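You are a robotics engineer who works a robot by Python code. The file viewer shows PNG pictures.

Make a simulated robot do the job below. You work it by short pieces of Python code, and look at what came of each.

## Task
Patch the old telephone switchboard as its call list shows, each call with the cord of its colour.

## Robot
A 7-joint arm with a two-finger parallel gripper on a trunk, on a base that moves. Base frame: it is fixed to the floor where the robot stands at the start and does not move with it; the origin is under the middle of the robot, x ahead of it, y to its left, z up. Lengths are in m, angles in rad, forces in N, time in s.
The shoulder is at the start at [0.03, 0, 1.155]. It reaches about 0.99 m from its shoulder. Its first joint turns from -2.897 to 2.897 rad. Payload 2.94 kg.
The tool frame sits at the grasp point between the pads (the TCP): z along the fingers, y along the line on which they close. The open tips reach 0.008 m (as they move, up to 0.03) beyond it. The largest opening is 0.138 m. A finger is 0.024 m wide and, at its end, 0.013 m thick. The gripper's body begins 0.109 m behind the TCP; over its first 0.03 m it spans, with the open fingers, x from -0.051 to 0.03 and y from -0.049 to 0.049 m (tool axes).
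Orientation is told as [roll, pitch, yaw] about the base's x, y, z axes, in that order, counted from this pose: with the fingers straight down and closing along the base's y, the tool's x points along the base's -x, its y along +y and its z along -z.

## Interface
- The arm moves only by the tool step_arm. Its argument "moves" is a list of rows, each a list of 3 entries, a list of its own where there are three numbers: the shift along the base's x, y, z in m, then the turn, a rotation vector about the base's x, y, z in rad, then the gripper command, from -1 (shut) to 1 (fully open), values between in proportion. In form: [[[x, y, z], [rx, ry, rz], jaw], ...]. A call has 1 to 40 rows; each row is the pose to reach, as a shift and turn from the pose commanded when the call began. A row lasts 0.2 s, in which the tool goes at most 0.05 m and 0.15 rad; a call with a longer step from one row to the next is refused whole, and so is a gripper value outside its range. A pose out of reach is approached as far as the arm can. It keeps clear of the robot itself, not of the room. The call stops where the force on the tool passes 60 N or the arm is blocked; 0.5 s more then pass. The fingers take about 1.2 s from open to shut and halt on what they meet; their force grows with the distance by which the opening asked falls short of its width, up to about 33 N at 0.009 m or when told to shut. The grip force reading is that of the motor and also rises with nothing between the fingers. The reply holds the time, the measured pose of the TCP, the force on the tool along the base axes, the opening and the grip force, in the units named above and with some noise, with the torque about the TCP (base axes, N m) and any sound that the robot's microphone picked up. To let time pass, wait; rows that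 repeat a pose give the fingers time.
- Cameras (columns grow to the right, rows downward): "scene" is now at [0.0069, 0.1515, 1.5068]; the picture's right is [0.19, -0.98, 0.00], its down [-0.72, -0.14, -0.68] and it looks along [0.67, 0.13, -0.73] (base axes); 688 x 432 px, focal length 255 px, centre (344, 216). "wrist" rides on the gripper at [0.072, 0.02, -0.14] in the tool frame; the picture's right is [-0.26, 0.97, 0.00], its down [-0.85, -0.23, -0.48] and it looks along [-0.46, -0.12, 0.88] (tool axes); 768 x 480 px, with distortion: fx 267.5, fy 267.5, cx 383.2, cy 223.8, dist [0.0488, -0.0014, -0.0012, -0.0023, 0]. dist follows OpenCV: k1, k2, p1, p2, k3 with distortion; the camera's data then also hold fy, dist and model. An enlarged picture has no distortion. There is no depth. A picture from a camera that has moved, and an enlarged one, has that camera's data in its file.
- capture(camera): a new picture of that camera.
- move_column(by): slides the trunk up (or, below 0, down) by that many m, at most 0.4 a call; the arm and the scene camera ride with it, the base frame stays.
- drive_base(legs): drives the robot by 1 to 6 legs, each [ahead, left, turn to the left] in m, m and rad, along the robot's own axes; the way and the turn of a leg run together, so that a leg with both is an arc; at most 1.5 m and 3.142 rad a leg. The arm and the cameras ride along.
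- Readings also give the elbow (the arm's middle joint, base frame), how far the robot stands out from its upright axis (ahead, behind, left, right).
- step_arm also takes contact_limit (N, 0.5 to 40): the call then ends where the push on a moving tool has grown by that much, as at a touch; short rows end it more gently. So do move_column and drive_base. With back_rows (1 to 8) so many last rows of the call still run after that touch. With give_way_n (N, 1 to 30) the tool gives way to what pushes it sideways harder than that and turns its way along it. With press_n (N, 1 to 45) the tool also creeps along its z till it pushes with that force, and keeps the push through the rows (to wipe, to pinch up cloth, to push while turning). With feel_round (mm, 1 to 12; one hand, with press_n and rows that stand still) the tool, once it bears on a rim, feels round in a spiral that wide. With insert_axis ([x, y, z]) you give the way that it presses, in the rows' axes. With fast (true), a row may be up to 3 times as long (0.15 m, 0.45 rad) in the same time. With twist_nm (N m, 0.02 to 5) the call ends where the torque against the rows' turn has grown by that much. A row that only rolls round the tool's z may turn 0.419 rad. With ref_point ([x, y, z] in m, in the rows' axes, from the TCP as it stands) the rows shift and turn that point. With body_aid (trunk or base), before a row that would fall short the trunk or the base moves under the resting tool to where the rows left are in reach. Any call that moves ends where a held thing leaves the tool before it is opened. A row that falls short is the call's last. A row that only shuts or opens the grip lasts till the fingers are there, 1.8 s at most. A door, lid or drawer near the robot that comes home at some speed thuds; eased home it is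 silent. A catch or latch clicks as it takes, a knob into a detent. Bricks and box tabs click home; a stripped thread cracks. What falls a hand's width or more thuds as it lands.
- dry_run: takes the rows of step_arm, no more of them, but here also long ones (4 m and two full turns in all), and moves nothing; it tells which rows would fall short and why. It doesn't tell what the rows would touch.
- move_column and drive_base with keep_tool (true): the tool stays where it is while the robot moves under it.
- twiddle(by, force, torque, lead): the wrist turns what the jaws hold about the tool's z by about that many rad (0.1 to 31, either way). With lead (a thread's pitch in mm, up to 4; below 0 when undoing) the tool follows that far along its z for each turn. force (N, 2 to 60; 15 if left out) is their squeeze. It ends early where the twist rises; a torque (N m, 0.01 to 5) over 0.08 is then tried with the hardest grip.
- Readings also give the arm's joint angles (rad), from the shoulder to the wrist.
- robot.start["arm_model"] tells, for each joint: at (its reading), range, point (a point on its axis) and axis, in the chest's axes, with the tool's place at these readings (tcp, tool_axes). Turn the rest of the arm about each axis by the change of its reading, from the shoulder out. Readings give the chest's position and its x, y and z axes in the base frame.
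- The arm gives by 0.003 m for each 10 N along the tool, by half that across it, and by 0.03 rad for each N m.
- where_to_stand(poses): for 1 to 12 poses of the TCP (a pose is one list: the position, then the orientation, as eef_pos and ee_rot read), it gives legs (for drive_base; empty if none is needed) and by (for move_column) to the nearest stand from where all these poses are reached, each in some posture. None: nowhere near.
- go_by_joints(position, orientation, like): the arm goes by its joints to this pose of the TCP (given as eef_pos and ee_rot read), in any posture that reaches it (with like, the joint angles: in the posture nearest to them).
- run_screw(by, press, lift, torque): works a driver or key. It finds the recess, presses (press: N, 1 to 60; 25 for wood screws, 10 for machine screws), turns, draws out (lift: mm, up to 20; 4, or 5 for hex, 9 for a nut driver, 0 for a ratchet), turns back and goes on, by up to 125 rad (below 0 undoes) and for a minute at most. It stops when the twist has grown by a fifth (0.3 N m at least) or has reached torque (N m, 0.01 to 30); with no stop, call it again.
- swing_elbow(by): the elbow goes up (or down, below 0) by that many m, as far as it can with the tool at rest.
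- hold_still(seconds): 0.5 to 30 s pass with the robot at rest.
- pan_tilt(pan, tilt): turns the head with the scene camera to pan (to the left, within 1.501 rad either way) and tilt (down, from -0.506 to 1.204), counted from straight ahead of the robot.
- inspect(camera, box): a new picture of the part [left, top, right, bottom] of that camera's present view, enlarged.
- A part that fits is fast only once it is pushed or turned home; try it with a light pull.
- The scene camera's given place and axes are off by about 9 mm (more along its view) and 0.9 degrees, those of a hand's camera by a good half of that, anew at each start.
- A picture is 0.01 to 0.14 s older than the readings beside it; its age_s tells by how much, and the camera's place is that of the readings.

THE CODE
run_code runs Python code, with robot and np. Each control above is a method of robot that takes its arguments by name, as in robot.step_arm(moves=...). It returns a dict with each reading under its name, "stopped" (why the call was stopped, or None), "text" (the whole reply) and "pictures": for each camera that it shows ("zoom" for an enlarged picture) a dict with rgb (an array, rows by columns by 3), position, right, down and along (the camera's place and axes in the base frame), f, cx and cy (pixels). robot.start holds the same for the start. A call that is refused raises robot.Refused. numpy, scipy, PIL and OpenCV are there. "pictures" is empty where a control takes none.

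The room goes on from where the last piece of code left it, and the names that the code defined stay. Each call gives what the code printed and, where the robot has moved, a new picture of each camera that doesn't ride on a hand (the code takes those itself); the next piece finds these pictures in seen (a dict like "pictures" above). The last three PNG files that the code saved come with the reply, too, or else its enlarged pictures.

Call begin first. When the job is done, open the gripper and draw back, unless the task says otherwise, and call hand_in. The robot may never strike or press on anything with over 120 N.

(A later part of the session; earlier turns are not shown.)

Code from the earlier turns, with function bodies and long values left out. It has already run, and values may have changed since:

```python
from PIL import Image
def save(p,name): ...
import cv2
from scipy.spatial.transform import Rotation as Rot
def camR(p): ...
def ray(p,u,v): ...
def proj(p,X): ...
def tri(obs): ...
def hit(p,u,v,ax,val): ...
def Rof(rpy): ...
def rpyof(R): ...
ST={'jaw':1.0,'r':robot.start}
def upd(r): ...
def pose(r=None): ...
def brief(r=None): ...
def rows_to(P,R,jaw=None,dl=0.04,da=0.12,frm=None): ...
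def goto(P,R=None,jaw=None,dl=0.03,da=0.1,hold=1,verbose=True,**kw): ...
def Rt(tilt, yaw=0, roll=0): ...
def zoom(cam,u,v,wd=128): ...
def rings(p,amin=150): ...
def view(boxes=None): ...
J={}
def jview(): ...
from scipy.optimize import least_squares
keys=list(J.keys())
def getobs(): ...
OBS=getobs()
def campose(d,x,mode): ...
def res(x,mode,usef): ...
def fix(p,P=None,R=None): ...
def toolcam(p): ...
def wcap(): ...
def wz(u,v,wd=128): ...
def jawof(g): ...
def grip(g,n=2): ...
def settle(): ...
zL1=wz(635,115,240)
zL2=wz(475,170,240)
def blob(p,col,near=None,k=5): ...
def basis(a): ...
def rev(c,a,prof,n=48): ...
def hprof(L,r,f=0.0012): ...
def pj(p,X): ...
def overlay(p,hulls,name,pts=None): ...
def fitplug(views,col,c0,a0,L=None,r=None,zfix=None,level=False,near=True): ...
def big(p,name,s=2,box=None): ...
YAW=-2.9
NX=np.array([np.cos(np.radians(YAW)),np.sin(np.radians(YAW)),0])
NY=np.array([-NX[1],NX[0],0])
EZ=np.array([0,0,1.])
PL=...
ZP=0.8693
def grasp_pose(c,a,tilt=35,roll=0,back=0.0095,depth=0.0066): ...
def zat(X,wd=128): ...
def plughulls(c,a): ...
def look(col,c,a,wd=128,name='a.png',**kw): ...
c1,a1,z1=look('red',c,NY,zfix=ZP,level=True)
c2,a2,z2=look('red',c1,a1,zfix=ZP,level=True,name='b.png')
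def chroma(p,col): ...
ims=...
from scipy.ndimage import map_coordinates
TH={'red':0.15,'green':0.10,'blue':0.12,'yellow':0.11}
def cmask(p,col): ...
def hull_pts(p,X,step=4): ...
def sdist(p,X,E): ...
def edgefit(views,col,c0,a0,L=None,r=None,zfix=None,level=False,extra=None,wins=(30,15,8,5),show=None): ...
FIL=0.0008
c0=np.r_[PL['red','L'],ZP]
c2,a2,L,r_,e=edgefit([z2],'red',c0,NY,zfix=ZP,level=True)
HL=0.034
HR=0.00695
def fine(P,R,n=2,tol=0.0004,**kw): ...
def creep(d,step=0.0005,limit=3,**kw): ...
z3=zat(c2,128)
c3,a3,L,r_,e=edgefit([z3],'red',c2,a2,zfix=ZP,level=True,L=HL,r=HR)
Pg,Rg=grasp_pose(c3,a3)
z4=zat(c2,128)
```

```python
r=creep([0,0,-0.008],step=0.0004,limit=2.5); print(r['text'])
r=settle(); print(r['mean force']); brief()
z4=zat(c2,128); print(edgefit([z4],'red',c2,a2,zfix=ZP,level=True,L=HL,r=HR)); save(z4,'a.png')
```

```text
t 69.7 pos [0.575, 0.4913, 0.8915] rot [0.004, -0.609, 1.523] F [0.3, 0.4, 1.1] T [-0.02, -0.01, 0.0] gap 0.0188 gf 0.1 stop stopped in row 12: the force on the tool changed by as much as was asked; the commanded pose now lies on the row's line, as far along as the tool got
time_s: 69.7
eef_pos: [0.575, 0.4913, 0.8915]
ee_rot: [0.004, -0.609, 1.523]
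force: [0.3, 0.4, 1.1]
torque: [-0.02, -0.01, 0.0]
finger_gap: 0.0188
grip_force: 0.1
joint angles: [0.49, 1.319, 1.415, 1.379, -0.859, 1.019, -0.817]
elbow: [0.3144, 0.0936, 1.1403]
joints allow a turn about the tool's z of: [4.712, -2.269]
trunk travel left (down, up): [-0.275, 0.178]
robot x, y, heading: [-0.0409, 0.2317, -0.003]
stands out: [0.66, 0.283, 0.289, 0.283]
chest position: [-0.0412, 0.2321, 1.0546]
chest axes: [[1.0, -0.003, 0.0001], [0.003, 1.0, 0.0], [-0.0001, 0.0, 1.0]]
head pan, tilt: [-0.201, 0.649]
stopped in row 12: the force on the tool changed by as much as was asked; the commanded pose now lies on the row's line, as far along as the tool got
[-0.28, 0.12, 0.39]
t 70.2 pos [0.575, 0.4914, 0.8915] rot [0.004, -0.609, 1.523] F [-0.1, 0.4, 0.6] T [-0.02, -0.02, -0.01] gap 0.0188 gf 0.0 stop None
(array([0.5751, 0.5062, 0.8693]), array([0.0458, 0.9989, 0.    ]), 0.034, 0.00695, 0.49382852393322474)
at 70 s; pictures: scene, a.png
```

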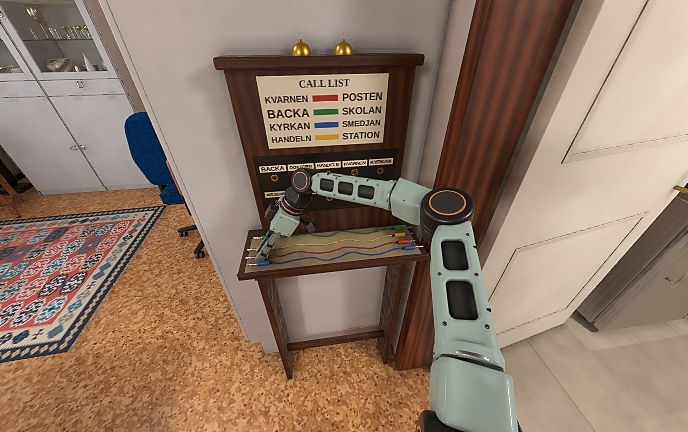

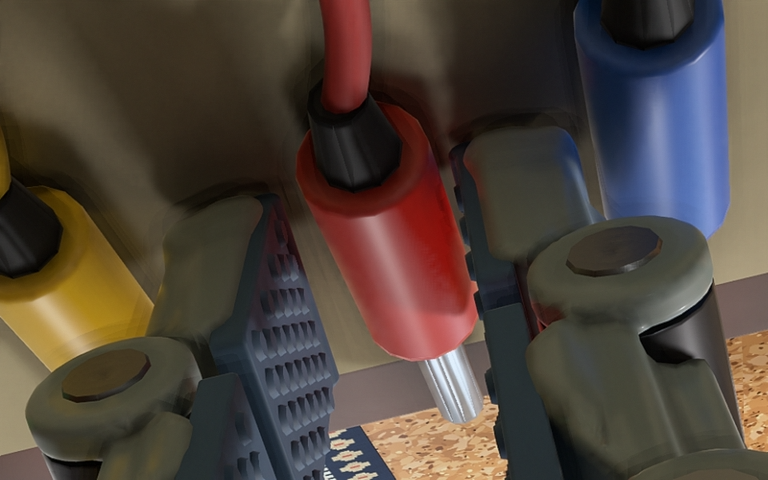

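```python
def nudge(d,n=3,rv=(0,0,0)):
    r=upd(robot.step_arm(moves=[[list(map(float,d)),list(map(float,rv)),ST['jaw']]]*n)); r=settle()
    print('pos',r['eef_pos'],'meanF',r['mean force'],'T',r['torque'],'gap',r['finger_gap'],r['stopped']); return r
nudge([0,0,-0.0007]); r=nudge([0,0,-0.0007])
```

```text
pos [0.5746, 0.4928, 0.8912] meanF [0.19, 0.12, -0.2] T [0.01, 0.01, -0.03] gap 0.0188 None
pos [0.5745, 0.4928, 0.8911] meanF [0.17, 0.46, 2.11] T [0.03, -0.03, -0.02] gap 0.0188 None
at 73 s; pictures: scene
```

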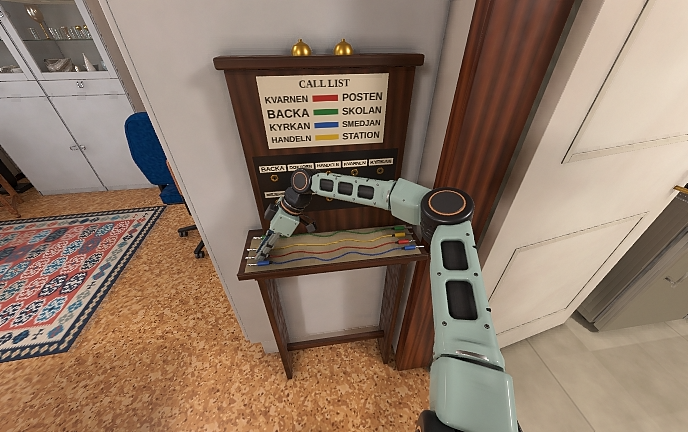

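```python
nudge([0,0,0.0011]); r=grip(0,3); r=settle(); print(r['mean force']); brief()
z5=zat(c2,128); tcz=toolcam(z5); P,R=pose()
cc,aa,L,r_,e=edgefit([z5],'red',c2,a2,L=HL,r=HR); print(cc,aa,e,'tool',R.T@(cc-P),R.T@aa); overlay(z5,plughulls(cc,aa),'a.png')
```

```text
pos [0.574, 0.4917, 0.8905] meanF [-0.29, 0.41, 0.68] T [-0.03, -0.03, 0.0] gap 0.0188 None
t 75.0 pos [0.574, 0.4917, 0.8904] rot [0.005, -0.608, 1.522] F [0.2, 0.4, -0.7] T [-0.02, 0.01, 0.02] gap 0.0139 gf 32.7 stop None
[0.0, 0.42, -0.04]
t 75.5 pos [0.574, 0.4917, 0.8904] rot [0.005, -0.608, 1.522] F [0.6, 0.2, 0.9] T [0.03, 0.0, 0.02] gap 0.0139 gf 32.9 stop None
[0.577  0.5128 0.8641] [0.0267 0.9974 0.0668] 0.5797816694685167 tool [-0.0024 -0.0022  0.0337] [-0.8569  0.0194  0.5151]
at 76 s; pictures: scene, a.png
```

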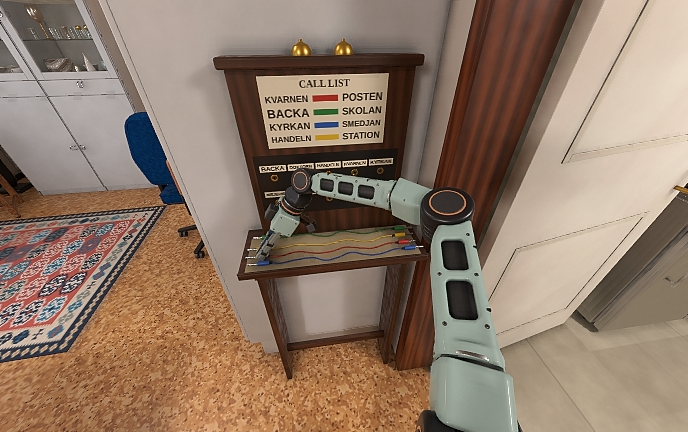

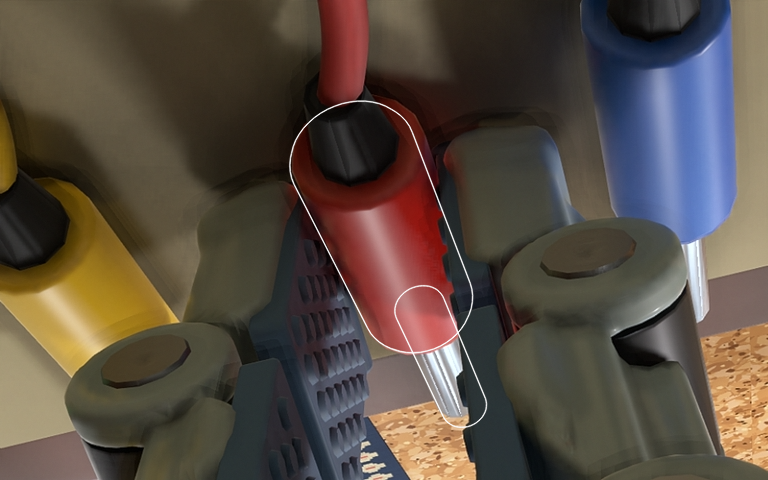

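```python
def held_zoom(): return wz(385,205,128)
h0=held_zoom()
goto(pose()[0]+[0,0,0.04],dl=0.01); settle(); h1=held_zoom(); save(h1,'a.png')
goto([0.555,0.44,0.99],Rt(35,45),dl=0.015,da=0.06); settle()
w=wcap(); save(w,'b.png')
s=zoom('scene',300,225,170); save(s,'c.png')
```

```text
t 77.0 pos [0.5743, 0.4939, 0.9292] rot [0.005, -0.608, 1.522] F [1.0, 0.7, 0.5] T [-0.02, 0.02, 0.02] gap 0.0139 gf 33.0 stop None
t 80.4 pos [0.5546, 0.4397, 0.992] rot [-0.005, -0.617, 0.793] F [-0.3, -0.7, 0.2] T [0.04, -0.05, -0.04] gap 0.0139 gf 33.1 stop None
at 81 s; pictures: scene, a.png, b.png, c.png
```

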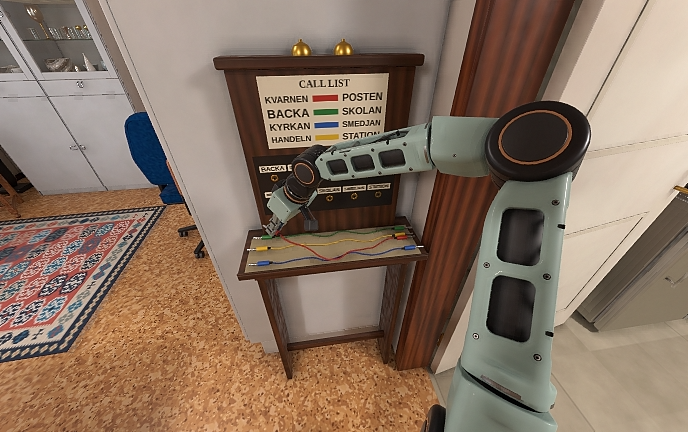

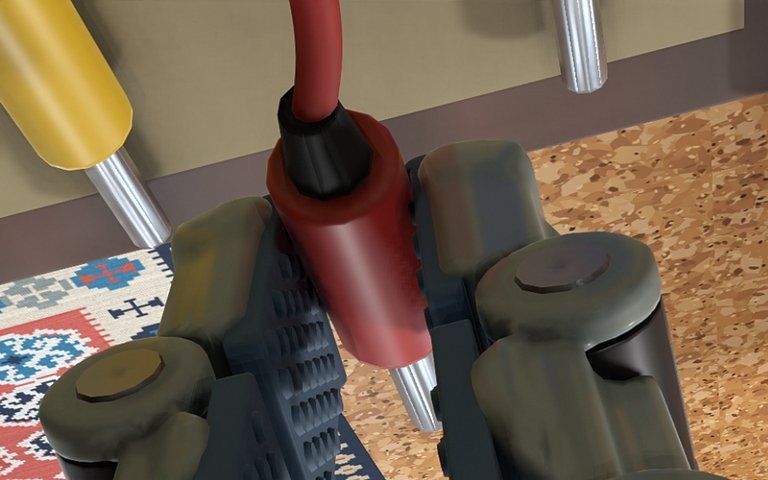

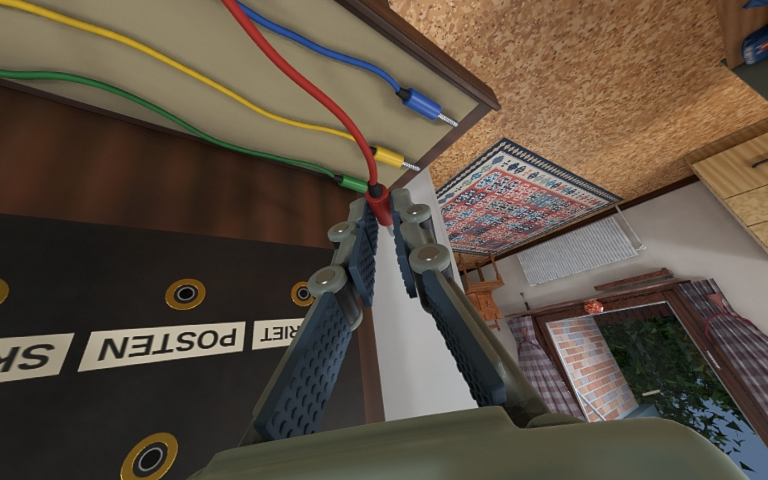

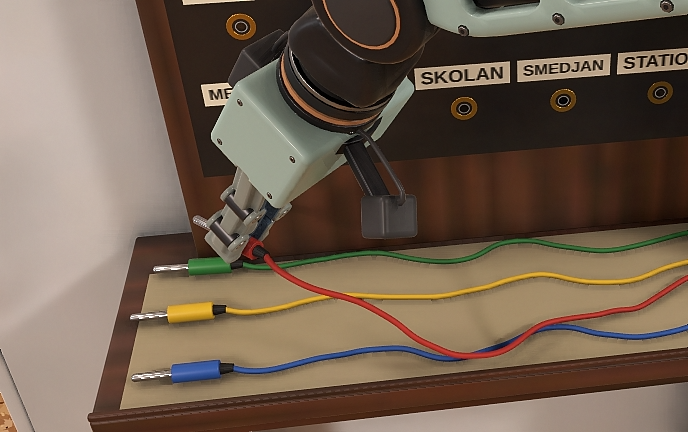

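```python
s=zoom('scene',395,240,115); save(s,'a.png')
h2=held_zoom(); save(h2,'b.png')
s=zoom('scene',270,228,115); save(s,'c.png')
```

```text
at 81 s; pictures: a.png, b.png, c.png
```

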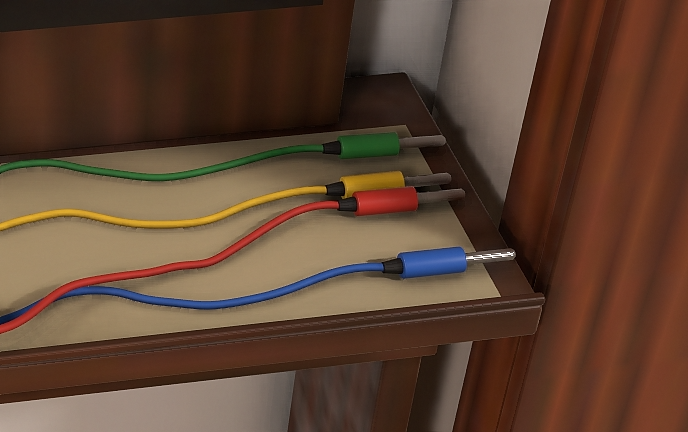

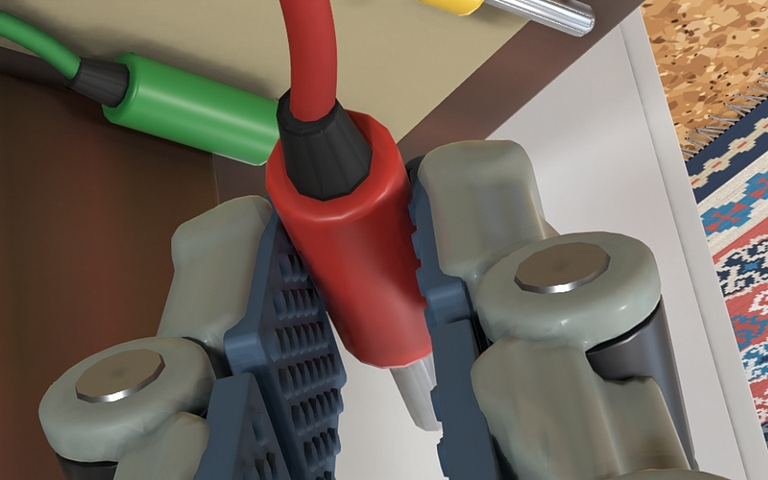

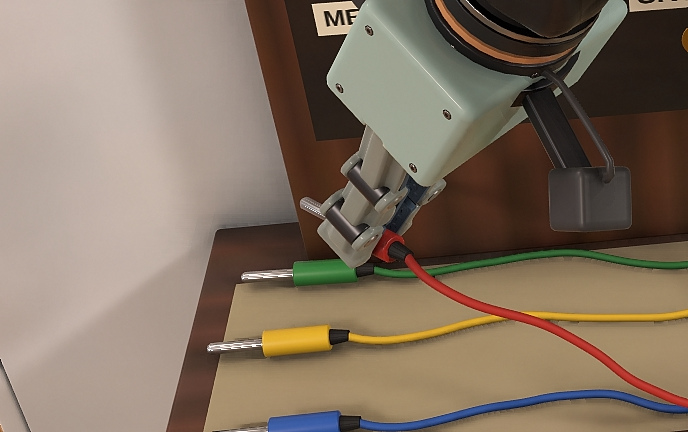

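```python
def fit_held(h,col,tilt=35,c0=None,name='a.png',verbose=True,wp=1.0):
    t=toolcam(h); a0=np.array([-np.cos(np.radians(tilt)),0,np.sin(np.radians(tilt))])
    c0=np.array([0.003,0,0.026]) if c0 is None else c0
    ch=chroma(t,col); 
    def unpack(x):
        th=np.radians(tilt)+x[3]; a=np.array([-np.cos(th),x[4],np.sin(th)]); return c0+x[:3],a/np.linalg.norm(a)
    x=np.zeros(5)
    for win in (30,15,8,5,3):
        c,a=unpack(x); X=rev(c,a,hprof(HL,HR,FIL)); P,N=hull_pts(t,X,3); s=np.arange(-win,win+0.1,0.5); G=P[:,None,:]+N[:,None,:]*s[None,:,None]
        pr=map_coordinates(np.clip(ch,TH[col]-0.08,TH[col]+0.08),[G[...,1],G[...,0]],order=1,mode='nearest')
        g=pr[:,:-4]-pr[:,4:]; k=(g*(1-0.3*np.abs(s[2:-2])/win)).argmax(1); gm=g[np.arange(len(k)),k]; E=P+N*s[2:-2][k][:,None]
        # leave out the side hidden by the +y finger
        cu=pj(t,c)[0]; ax=pj(t,c+0.01*a)[0]-cu; ax/=np.linalg.norm(ax); side=np.array([ax[1],-ax[0]]); side*=np.sign(side[0])
        rear=pj(t,c-HL/2*a)[0]
        hid=((N@side)>0.5)&(((P-rear)@ax)>-5)
        E=E[(gm>0.035)&~hid]
        def f(x):
            c,a=unpack(x); return np.r_[sdist(t,rev(c,a,hprof(HL,HR,FIL)),E),wp*c[1]/0.0005,wp*x[4]/0.01,wp*x[3]/0.05]
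        s=least_squares(f,x,loss='cauchy',f_scale=max(0.8,win/6),x_scale=[.001]*3+[.03]*2); x=s.x
    c,a=unpack(x); tip=c+a*(HL/2+0.030)
    if verbose: print('held c',c,'a',a,'tilt %.1f'%np.degrees(np.arctan2(a[2],-a[0])),'tip',tip,'res %.2f n %d'%(np.median(abs(s.fun)),len(E)))
    t2=dict(t); im=t['rgb'].copy()
    for e in E: cv2.circle(im,(int(round(e[0])),int(round(e[1]))),1,(0,255,0),-1)
    t2['rgb']=im; overlay(t2,plughulls(c,a),name)
    return c,a
for zz in (z1,z2,z3,z4):
    cc,aa,L,r_,e=edgefit([zz],'red',c2,a2,level=True,L=HL,r=HR); print(cc,e,'tool',zz['R'].T@(cc-zz['P']),zz['R'].T@aa)
for h in (h0,h1): fit_held(h,'red')
hc,ha=fit_held(h2,'red')
```

```text
[0.5752 0.505  0.8696] 0.015599067408572864 tool [ 0.0294 -0.0007  0.0626] [-0.8202 -0.0004  0.572 ]
[0.5761 0.5049 0.8696] 0.4605215547130683 tool [0.0142 0.0008 0.0414] [-0.8219  0.0139  0.5695]
[0.5742 0.5048 0.8698] 0.47718983682727867 tool [0.0107 0.001  0.0352] [-0.8202 -0.0025  0.572 ]
[0.5747 0.5037 0.8706] 0.41495951658166064 tool [0.0019 0.0008 0.0242] [-0.8202 -0.0032  0.572 ]
held c [0.0039 0.     0.0195] a [-0.8032 -0.0092  0.5956] tilt 36.6 tip [-0.0339 -0.0004  0.0475] res 0.45 n 94
held c [ 0.0004 -0.0009  0.0275] a [-0.8357 -0.0015  0.5491] tilt 33.3 tip [-0.0389 -0.001   0.0533] res 0.48 n 124
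held c [ 0.0018 -0.0005  0.0243] a [-0.8182  0.0015  0.575 ] tilt 35.1 tip [-0.0367 -0.0005  0.0513] res 0.51 n 128
at 81 s; pictures: a.png
```

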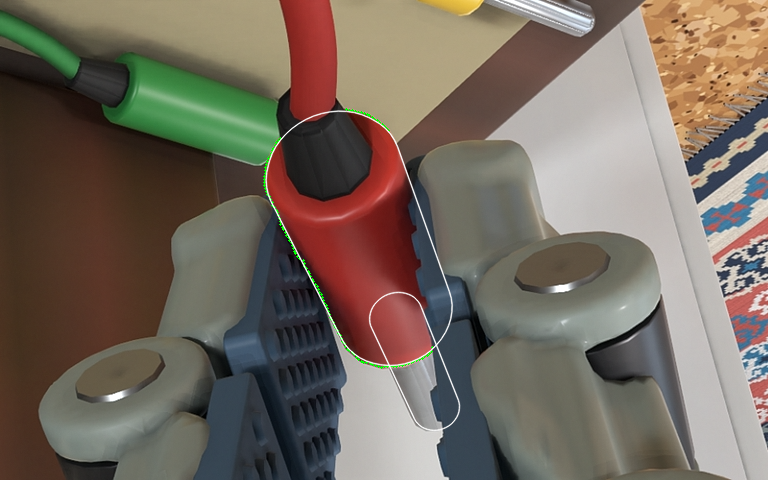

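```python
Jc=np.mean([J[k] for k in keys],0); print(Jc)
G={(ri,c):Jc+NY*(2-c)*0.080+EZ*(0.0425 if ri==0 else -0.0425) for ri,c in keys}
print(np.array([(J[k]-G[k])*1000 for k in keys]).round(1).tolist())
NAME=dict(BACKA=(0,0),DOKTORN=(0,1),HANDELN=(0,2),KVARNEN=(0,3),KYRKAN=(0,4),MEJERIET=(1,0),POSTEN=(1,1),SKOLAN=(1,2),SMEDJAN=(1,3),STATION=(1,4))
RR=np.median([s/2/z['f']*((G[k]-z['position'])@z['along']) for vi,z,ki,u,v,s in OBS for k in [keys[ki]] if abs(u-z['cx'])<60 and abs(v-z['cy'])<60]); print('ring r',RR)
def ringc(p,X):
    q=pj(p,rev(X,NX,[(0,RR)],36)); return np.array(cv2.fitEllipse(q.astype(np.float32))[0])
def locate(wd=600,u=390,v=270,name=None,verbose=True):
    """shift (base axes) to add to the grid so that it matches the present wrist view"""
    z=wz(u,v,wd); det=rings(z,60); uv=np.array([ringc(z,G[k]) for k in keys]); M=[]
    for a,b,s in det:
        e=np.linalg.norm(uv-[a,b],axis=1); i=e.argmin()
        if e[i]<0.6*s: M.append((keys[i],a,b))
    P=z['P']
    def T(x,X): return Jc+Rot.from_rotvec(x[3:]).apply(X-Jc)+x[:3]
    def f(x):
        out=[]
        for k,a,b in M:
            X=T(x,G[k]); off=ringc(z,G[k])-pj(z,G[k])[0]; out+=list((pj(z,X)[0]+off-[a,b])/0.3)
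        return np.r_[out,x[:3]/0.003,x[3:]/0.004]
    s=least_squares(f,np.zeros(6),x_scale=[.001]*3+[.003]*3,loss='soft_l1'); GG={k:T(s.x,G[k]) for k in keys}
    if verbose: print('rings',len(M),'shift mm',(s.x[:3]*1000).round(2),'rot',s.x[3:],'res px',np.abs(s.fun[:-6]*0.3).max().round(2) if M else None)
    if name: overlay(z,[rev(GG[k],NX,[(0,RR)]) for k in keys if (GG[k]-z['position'])@z['along']>0.03],name)
    return GG
HELD={}
def set_held(c,tilt):
    a=np.array([-np.cos(np.radians(tilt)),0,np.sin(np.radians(tilt))]); HELD.update(c=np.array(c),a=a,tilt=tilt,tip=np.array(c)+a*(HL/2+0.030))
set_held([0.0018,-0.0003,0.0247],35)
def ins_pose(X,s,roll=0):
    R=Rt(HELD['tilt'],YAW,roll); return X-NX*s-R@HELD['tip'],R
def tip_err(X):
    P,R=pose(); d=P+R@HELD['tip']-X; a=R@HELD['a']
    print('tip: out %.1f left %.1f up %.1f mm; axis left %.1f up %.1f deg'%(-d@NX*1e3,d@NY*1e3,d[2]*1e3,np.degrees(a@NY),np.degrees(a[2]))); return d
tg=NAME['POSTEN']
P,R=ins_pose(G[tg],0.03); print(P)
goto(P,R,dl=0.012,da=0.05); settle()
GG=locate(name='a.png'); tip_err(GG[tg])
h=held_zoom(); fit_held(h,'red',name='b.png')
```

```text
[0.6631 0.2703 1.0394]
[[1.3, -0.1, -0.4], [0.2, -0.0, -0.2], [0.2, 0.1, -0.1], [0.0, 0.1, 0.0], [-0.2, 0.2, 0.2], [-0.3, -0.3, -0.1], [-0.3, -0.2, 0.0], [-0.3, -0.1, 0.1], [-0.3, 0.0, 0.2], [-0.3, 0.3, 0.3]]
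ring r 0.010690719682127951
[0.5776 0.355  1.0182]
t 84.9 pos [0.5774, 0.3557, 1.0184] rot [-0.002, -0.612, -0.044] F [-1.2, -0.1, -0.7] T [-0.01, 0.02, -0.03] gap 0.0139 gf 32.2 stop None
rings 7 shift mm [ 0.32  0.75 -0.54] rot [-0.0003  0.001   0.0018] res px 0.13
tip: out 30.3 left 0.4 up 0.8 mm; axis left 0.5 up 0.1 deg
held c [ 0.0031 -0.0003  0.0214] a [-0.8091 -0.0019  0.5877] tilt 36.0 tip [-0.0349 -0.0003  0.0491] res 0.31 n 103
at 85 s; pictures: scene, a.png, b.png
```

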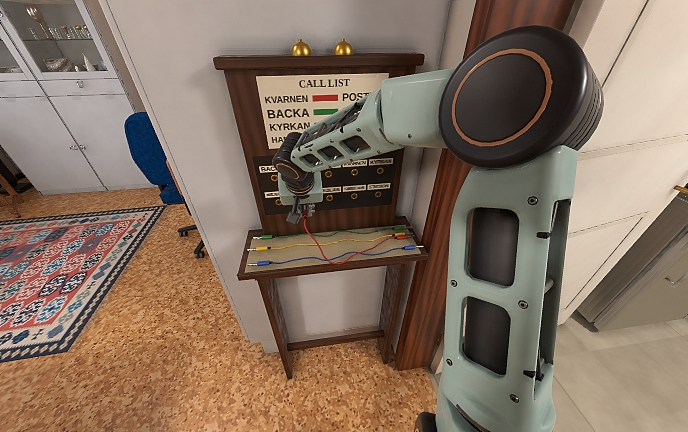

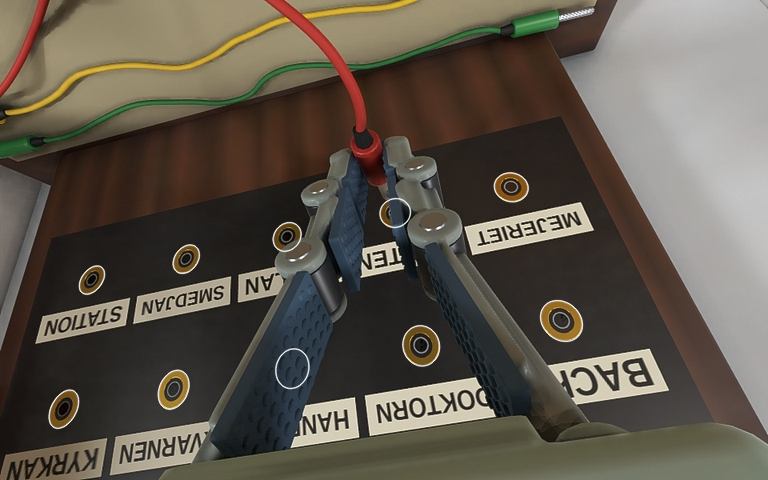

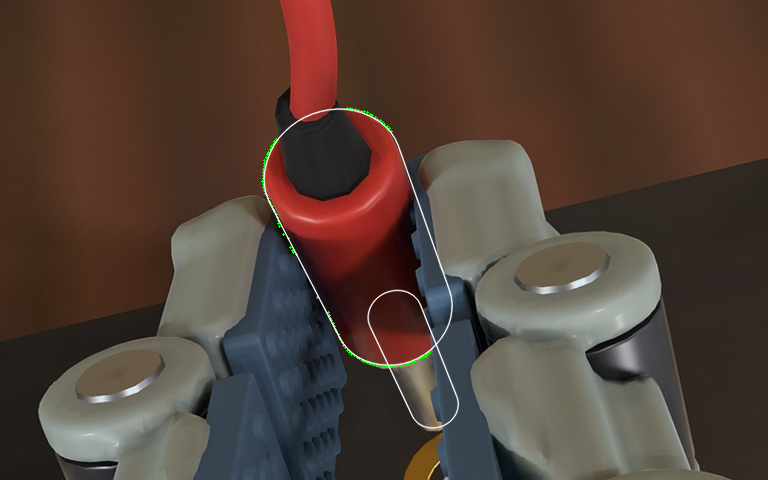

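```python
def align(tg,s,roll=0,n=2,tol=0.0005,name='a.png'):
    global GG
    for i in range(n):
        P,R=ins_pose(GG[tg],s,roll); goto(P,R,dl=0.005,da=0.03,hold=2,verbose=False); settle(); GG=locate(name=name); d=tip_err(GG[tg])
        if np.hypot(d@NY,d[2])<tol: break
    return d
align(tg,0.004)
save(held_zoom(),'b.png')
r=creep(NX*0.012,step=0.0006,limit=4); r=settle(); print(r['mean force']); tip_err(GG[tg])
save(held_zoom(),'c.png')
```

```text
rings 8 shift mm [ 0.62 -0.04  1.22] rot [-0.001   0.0028  0.0001] res px 0.13
tip: out 5.0 left -0.2 up 0.7 mm; axis left -0.1 up -0.2 deg
rings 8 shift mm [ 0.11 -1.75  0.36] rot [-0.001   0.0028  0.0001] res px 0.12
tip: out 3.8 left 0.6 up -0.3 mm; axis left -0.1 up -0.2 deg
t 93.2 pos [0.6157, 0.3527, 1.017] rot [-0.001, -0.61, -0.05] F [-1.8, 0.0, 1.9] T [-0.02, -0.07, 0.02] gap 0.0139 gf 33.0 stop None
[-0.72, 0.18, 2.13]
tip: out -8.1 left 1.4 up -1.5 mm; axis left 0.0 up -0.0 deg
at 94 s; pictures: scene, a.png, b.png, c.png
```

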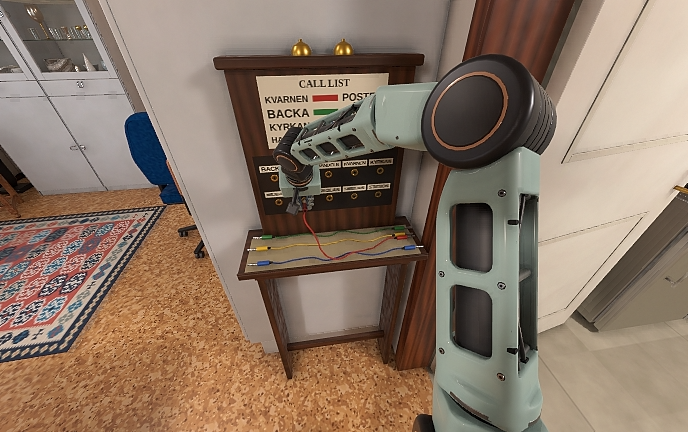

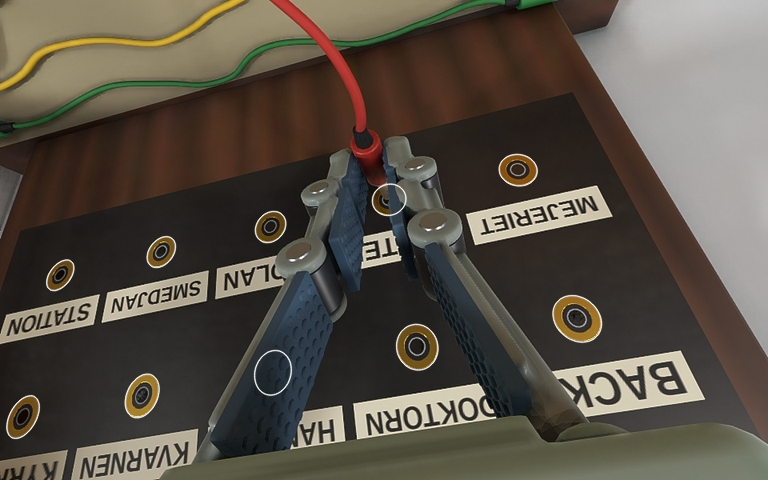

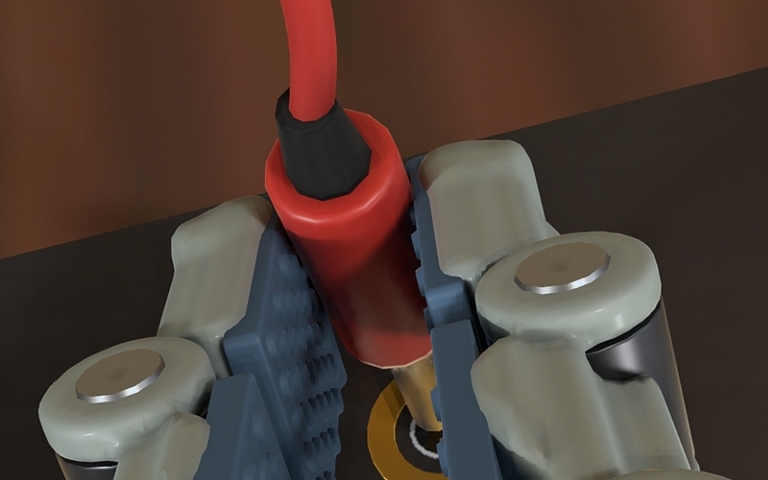

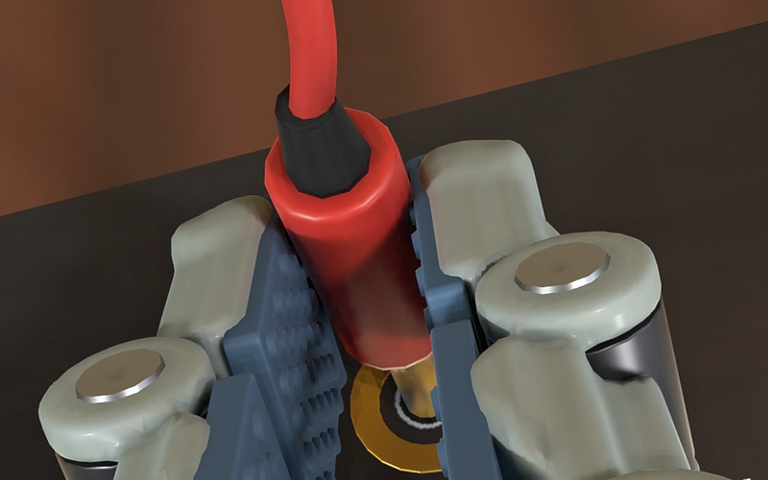

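```python
def depth(tg):
    P,R=pose(); return (P+R@HELD['tip']-GG[tg])@NX
def push_step(tg,step,kl=0.00022):
    F=np.array(ST['r'].get('mean force',ST['r']['force'])); lat=F-NX*(F@NX)
    lat=np.where(np.abs(lat)>0.6,lat,0); corr=np.clip(lat*kl,-0.0008,0.0008)
    n=max(1,int(np.ceil(abs(step)/0.001))); d=NX*step+corr
    r=upd(robot.step_arm(moves=[[list(map(float,d*k/n)),[0,0,0],ST['jaw']] for k in range(1,n+1)])); extra=[l for l in r['text'].split('\n') if 'sound' in l or 'heard' in l or 'click' in l]; st=r['stopped']
    r=settle(); extra+=[l for l in r['text'].split('\n') if 'sound' in l or 'heard' in l or 'click' in l]; F=np.array(r['mean force'])
    print('depth %.1f Fax %.1f Fleft %.1f Fup %.1f gap %.4f'%(depth(tg)*1e3,-F@NX,F@NY,F[2],r['finger_gap']),r['torque'],st,extra); return -F@NX
for i in range(6):
    f=push_step(tg,0.003)
    if f>10: break
save(held_zoom(),'a.png')
```

```text
depth 11.2 Fax 2.3 Fleft 0.3 Fup 0.1 gap 0.0139 [0.03, 0.03, 0.08] None []
depth 14.0 Fax 2.4 Fleft 0.6 Fup -0.6 gap 0.0139 [0.02, 0.07, 0.05] None []
depth 16.9 Fax 2.8 Fleft 1.1 Fup -0.2 gap 0.0139 [0.04, 0.02, 0.06] None []
depth 20.2 Fax 6.4 Fleft -0.4 Fup 1.7 gap 0.0139 [0.0, 0.09, 0.0] None []
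depth 19.0 Fax 9.0 Fleft 0.6 Fup -0.4 gap 0.0139 [0.03, 0.24, 0.07] None []
depth 24.1 Fax 8.0 Fleft 0.8 Fup -0.3 gap 0.0139 [0.02, 0.17, 0.04] None []
at 102 s; pictures: scene, a.png
```

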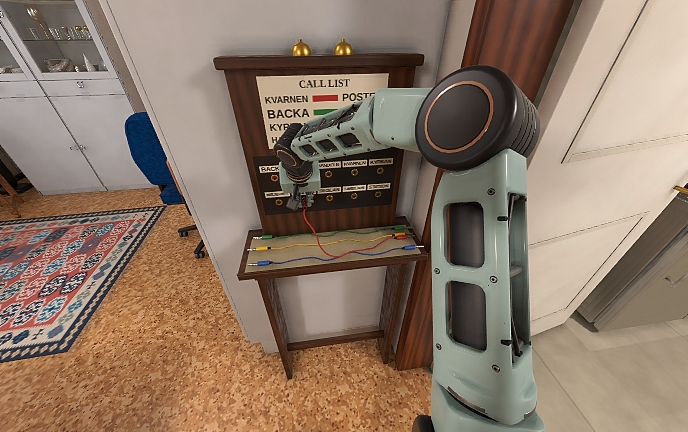

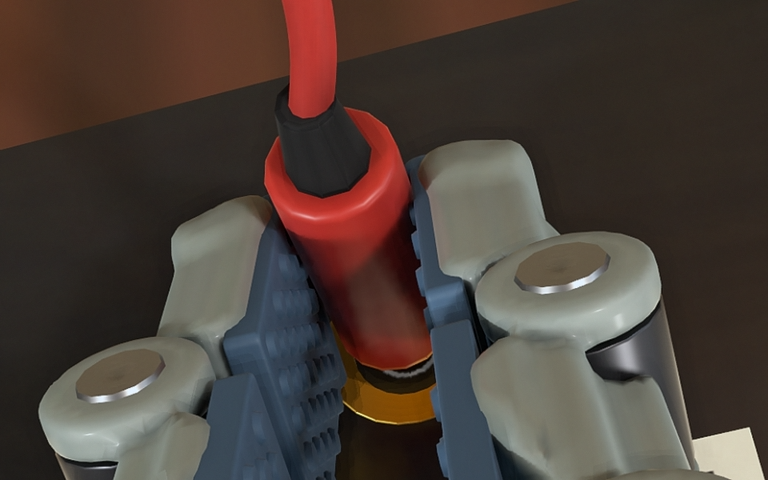

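```python
for i in range(7):
    f=push_step(tg,0.002)
    if f>16: break
print(ST['r']['text'])
GG=locate(name='b.png'); tip_err(GG[tg])
save(held_zoom(),'a.png')
```

```text
depth 24.8 Fax 7.7 Fleft -1.0 Fup 0.1 gap 0.0139 [0.0, 0.2, 0.03] None []
depth 27.1 Fax 8.2 Fleft -0.4 Fup -1.0 gap 0.0139 [0.0, 0.19, -0.03] None []
depth 28.5 Fax 8.6 Fleft -0.4 Fup 0.5 gap 0.0139 [-0.02, 0.18, -0.04] None []
depth 31.5 Fax 8.0 Fleft -1.0 Fup 0.5 gap 0.0139 [-0.04, 0.16, -0.03] None ['heard: snap']
depth 30.9 Fax 13.5 Fleft -0.9 Fup 0.3 gap 0.0139 [0.0, 0.34, 0.0] None []
depth 30.9 Fax 18.1 Fleft -1.5 Fup 2.1 gap 0.0139 [-0.01, 0.4, 0.01] None []
time_s: 109.0
eef_pos: [0.6389, 0.3519, 1.0186]
ee_rot: [-0.005, -0.591, -0.053]
force: [-18.3, -0.6, 3.2]
mean force: [-18.19, -0.61, 2.14]
torque: [-0.01, 0.4, 0.01]
finger_gap: 0.0139
grip_force: 32.6
joint angles: [0.354, 0.593, 0.878, 1.576, -0.988, 0.787, 0.953]
elbow: [0.2056, 0.1808, 1.3402]
trunk travel left (down, up): [-0.275, 0.178]
robot x, y, heading: [-0.0409, 0.2317, -0.003]
stands out: [0.705, 0.283, 0.283, 0.283]
chest position: [-0.0423, 0.2306, 1.0555]
chest axes: [[1.0, -0.003, 0.0023], [0.003, 1.0, 0.0001], [-0.0023, -0.0001, 1.0]]
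head pan, tilt: [-0.201, 0.649]
rings 6 shift mm [ 0.81 -0.76  0.35] rot [-0.0025  0.003  -0.0012] res px 0.11
tip: out -30.2 left 0.4 up -0.9 mm; axis left -0.3 up -1.1 deg
at 109 s; pictures: scene, b.png, a.png
```

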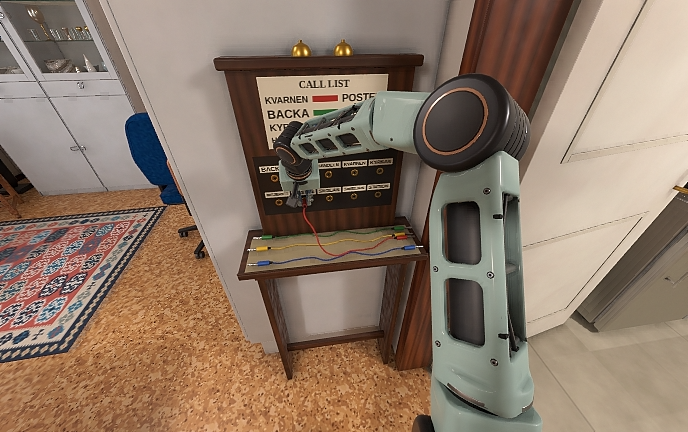

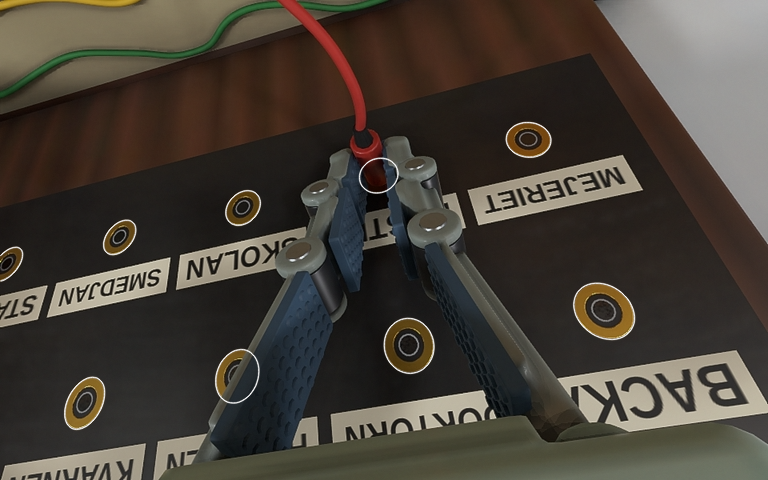

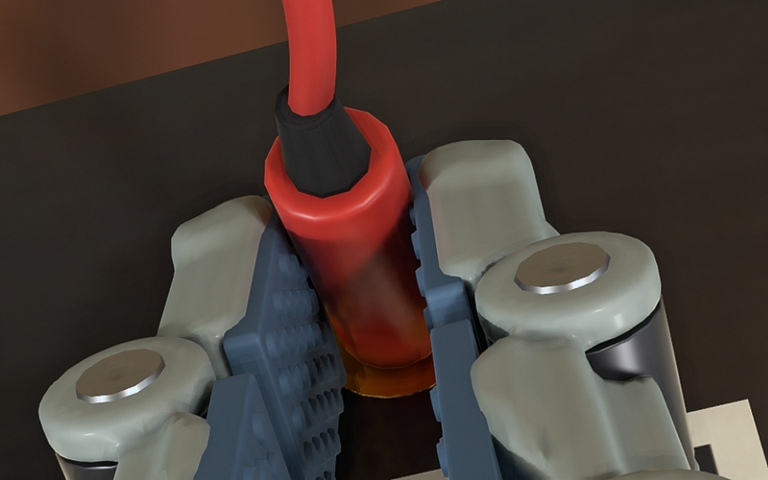

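```python
def release(tg,gap=0.028):
    for i in range(4):
        F=np.array(ST['r']['mean force']); f=-F@NX
        if f<2.0: break
        push_step(tg,-min(0.005,(f-0.5)*0.00036))
    grip(gap,2); settle()
release(tg)
P,R=pose(); goto(P-R[:,2]*0.03-NX*0.005,dl=0.008); goto(pose()[0]-NX*0.05+EZ*0.01,dl=0.015); settle()
GG=locate(name='a.png'); ST['w']=robot.capture(camera='wrist')['pictures']['wrist']
z=zat(GG[tg]-NX*0.017,128); cc,aa,L,r_,e=edgefit([z],'red',GG[tg]-NX*0.017,NX,L=HL,r=HR); print((cc-GG[tg])*1e3,aa,e); overlay(z,[plughulls(GG[tg]-NX*0.017,NX)[0]],'b.png')
s=zoom('scene',345,230,190); save(s,'c.png')
```

```text
depth 30.1 Fax 4.4 Fleft 0.3 Fup 0.1 gap 0.0139 [0.03, 0.18, 0.05] None []
depth 30.2 Fax 2.0 Fleft 1.4 Fup -0.6 gap 0.0139 [0.02, 0.12, 0.08] None []
depth 30.1 Fax 1.4 Fleft 0.7 Fup -1.2 gap 0.0139 [0.01, 0.08, 0.02] None []
t 113.3 pos [0.6386, 0.3517, 1.0183] rot [-0.003, -0.606, -0.052] F [0.5, 0.0, 0.1] T [0.02, -0.02, -0.02] gap 0.0274 gf 0.0 stop None
t 115.3 pos [0.6165, 0.3529, 1.0431] rot [-0.001, -0.606, -0.052] F [0.3, 0.6, 0.8] T [0.01, -0.02, -0.03] gap 0.0274 gf 0.0 stop None
t 116.5 pos [0.5674, 0.3555, 1.0526] rot [-0.001, -0.606, -0.052] F [0.5, -1.0, -0.8] T [0.0, 0.03, -0.02] gap 0.0274 gf 0.1 stop None
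rings 7 shift mm [1.19 0.03 0.91] rot [-0.001   0.0021 -0.0003] res px 0.12
[-24.6322   2.3464   6.2739] [ 0.9935 -0.0421  0.1055] 0.12118730618567497
at 117 s; pictures: scene, a.png, b.png, c.png
```

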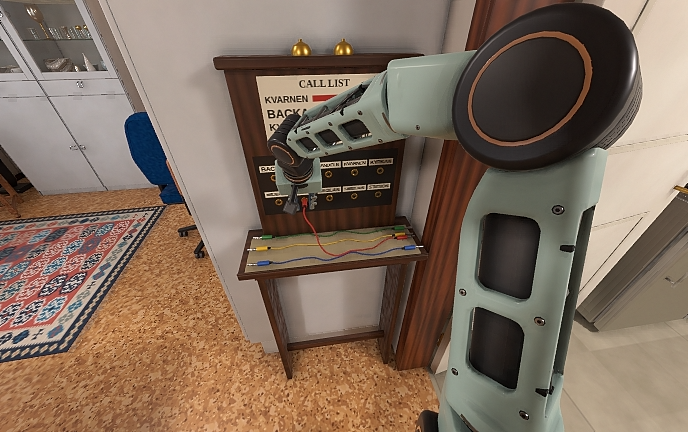

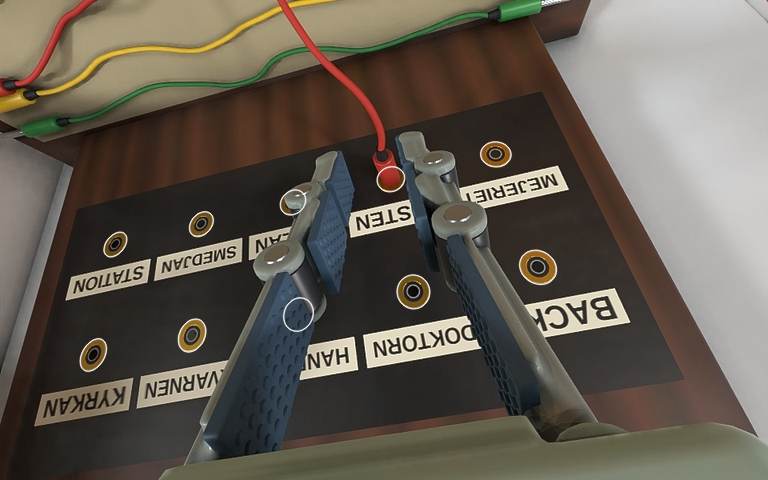

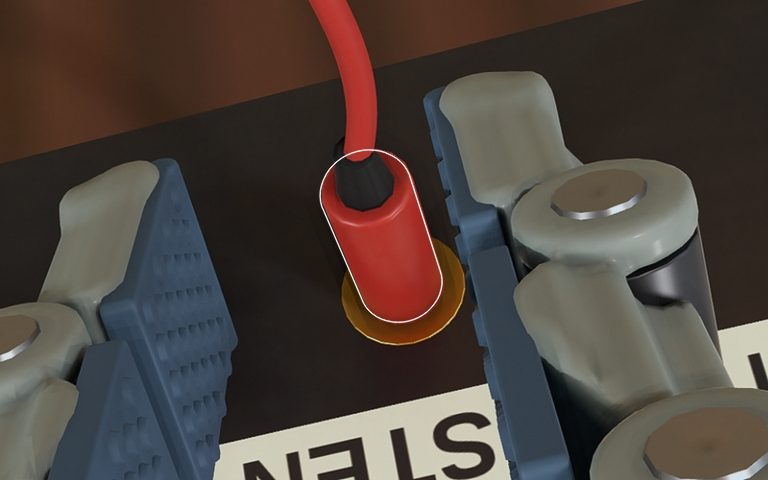

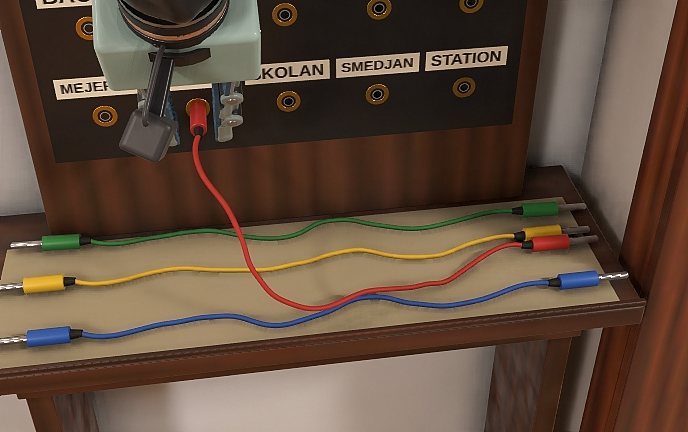

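```python
goto([0.54,0.22,1.04],Rt(20,YAW)); goto([0.55,0.13,0.96],Rt(5,YAW)); settle(); w=wcap(); ST['w']=robot.capture(camera='wrist')['pictures']['wrist']; save(w,'a.png')
z=zat([0.57,0.05,ZP],200); 
def findplug(z,col,a0,name=None,c0=None):
    if c0 is None:
        m=cmask(z,col); dt=cv2.distanceTransform(m,cv2.DIST_L2,5); mm=(dt>0.75*dt.max()).astype(np.uint8)
        n,lab,st,cen=cv2.connectedComponentsWithStats(mm); i=1+st[1:,4].argmax(); c0=hit(z,*cen[i],2,ZP)
    c,a,L,r_,e=edgefit([z],col,c0,a0,zfix=ZP,level=True,L=HL,r=HR)
    d=c-Jc
    print(col,'c',c,'yaw %.1f'%np.degrees(np.arctan2(a[1],a[0])),'from panel %.4f'%(-d@NX),'res %.2f'%e)
    if name: overlay(z,plughulls(c,a),name)
    return c,a
ZP=0.8696
cr,ar=findplug(z,'red',-NY); cy,ay=findplug(z,'yellow',-NY); cb,ab=findplug(z,'blue',-NY)
overlay(z,plughulls(cr,ar)+plughulls(cy,ay)+plughulls(cb,ab),'b.png')
```

```text
t 118.7 pos [0.5409, 0.2197, 1.0367] rot [0.006, -0.348, -0.052] F [-0.5, 0.7, 0.7] T [0.02, -0.02, 0.02] gap 0.0274 gf 0.1 stop None
t 119.9 pos [0.5503, 0.1307, 0.9624] rot [0.0, -0.088, -0.047] F [0.8, 0.9, 0.1] T [0.0, -0.01, 0.02] gap 0.0274 gf 0.0 stop None
red c [ 0.5463 -0.0368  0.8696] yaw -92.9 from panel 0.1011 res 0.00
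yellow c [0.588  0.046  0.8696] yaw -93.3 from panel 0.0637 res 1.56
blue c [0.6378 0.0665 0.8696] yaw -67.6 from panel 0.0150 res 0.66
at 120 s; pictures: scene, a.png, b.png
```

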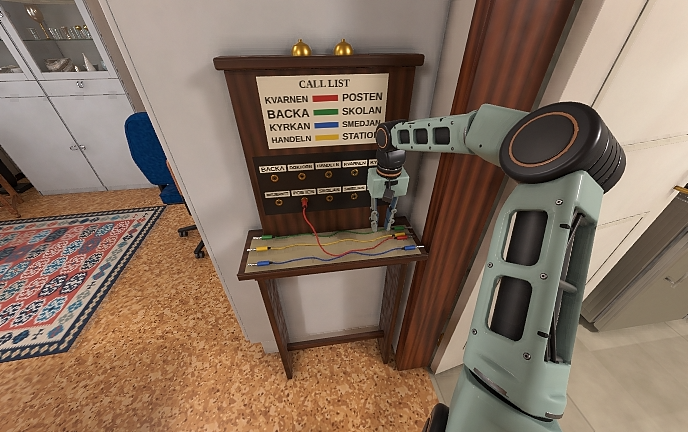

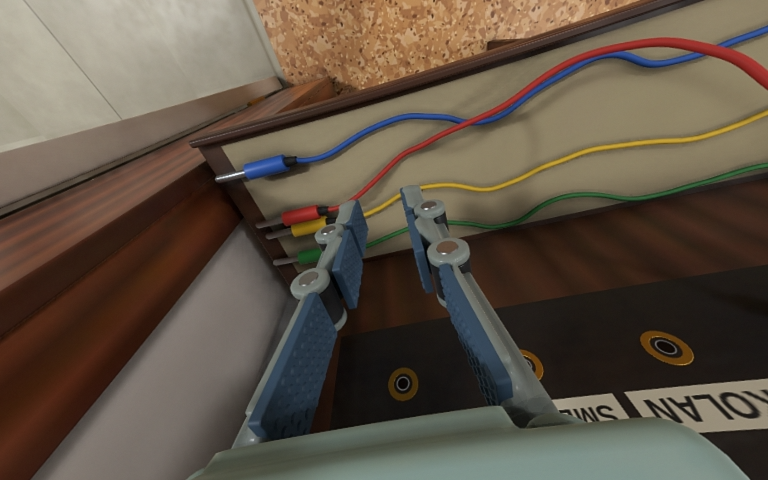

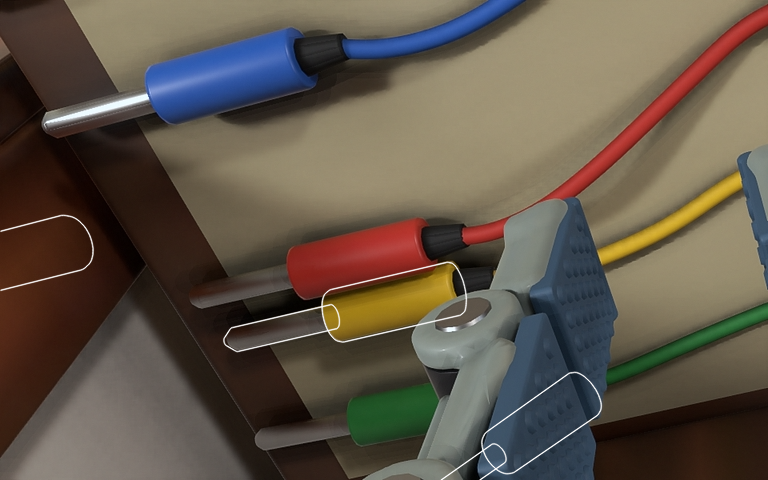

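```python
cr,ar=findplug(z,'red',-NY,c0=hit(z,360,258,2,ZP)); cb,ab=findplug(z,'blue',-NY,c0=hit(z,230,77,2,ZP))
for uv in [(470,236),(520,220),(570,188),(620,140),(680,80),(740,25)]: print('red',hit(z,*uv,2,0.866))
for uv in [(610,257),(670,228),(735,183)]: print('yellow',hit(z,*uv,2,0.865))
for uv in [(350,47),(440,35),(510,3)]: print('blue',hit(z,*uv,2,0.865))
zz1=z
pc=hit(z,620,140,2,0.866); dv=hit(z,570,188,2,0.866)-hit(z,680,80,2,0.866); yw=np.degrees(np.arctan2(dv[1],dv[0])); print(pc,yw)
goto([pc[0],pc[1],0.935],Rt(0,yw)); grip(0.016); settle()
ST['w']=robot.capture(camera='wrist')['pictures']['wrist']; save(ST['w'],'a.png'); z=zat(pc,200); overlay(z,plughulls(cr,ar),'b.png',[pc]); print(ST['r']['text'])
```

```text
red c [0.5736 0.0441 0.8696] yaw -94.0 from panel 0.0779 res 0.38
blue c [0.5214 0.0385 0.8696] yaw -93.1 from panel 0.1298 res 0.51
red [0.5778 0.0708 0.866 ]
red [0.5775 0.0844 0.866 ]
red [0.573  0.0994 0.866 ]
red [0.5647 0.1152 0.866 ]
red [0.5548 0.1333 0.866 ]
red [0.5466 0.1499 0.866 ]
yellow [0.5953 0.1019 0.865 ]
yellow [0.592  0.1191 0.865 ]
yellow [0.5849 0.1381 0.865 ]
blue [0.5246 0.0647 0.865 ]
blue [0.5283 0.085  0.865 ]
blue [0.5264 0.1027 0.865 ]
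[0.5647 0.1152 0.866 ] -61.72237034865838
t 123.1 pos [0.5629, 0.1146, 0.936] rot [-0.001, 0.0, -1.083] F [0.1, 0.0, -0.8] T [0.01, 0.0, 0.0] gap 0.0274 gf 0.0 stop None
t 123.8 pos [0.5629, 0.1145, 0.936] rot [-0.001, 0.0, -1.083] F [0.9, -0.3, -0.1] T [-0.05, 0.0, 0.01] gap 0.0154 gf 0.0 stop None
time_s: 124.3
eef_pos: [0.5629, 0.1145, 0.936]
ee_rot: [-0.001, 0.0, -1.083]
force: [0.2, 0.1, -0.6]
mean force: [-0.01, 0.19, 0.23]
torque: [-0.03, -0.01, 0.0]
finger_gap: 0.0154
grip_force: 0.0
joint angles: [0.613, 0.773, 0.705, 1.307, -0.499, 1.237, 1.19]
elbow: [0.2229, 0.0956, 1.2938]
trunk travel left (down, up): [-0.275, 0.178]
robot x, y, heading: [-0.0409, 0.2317, -0.003]
stands out: [0.66, 0.283, 0.283, 0.283]
chest position: [-0.039, 0.2322, 1.0551]
chest axes: [[1.0, -0.003, 0.0], [0.003, 1.0, 0.0], [0.0, 0.0, 1.0]]
head pan, tilt: [-0.201, 0.649]
at 124 s; pictures: scene, a.png, b.png
```

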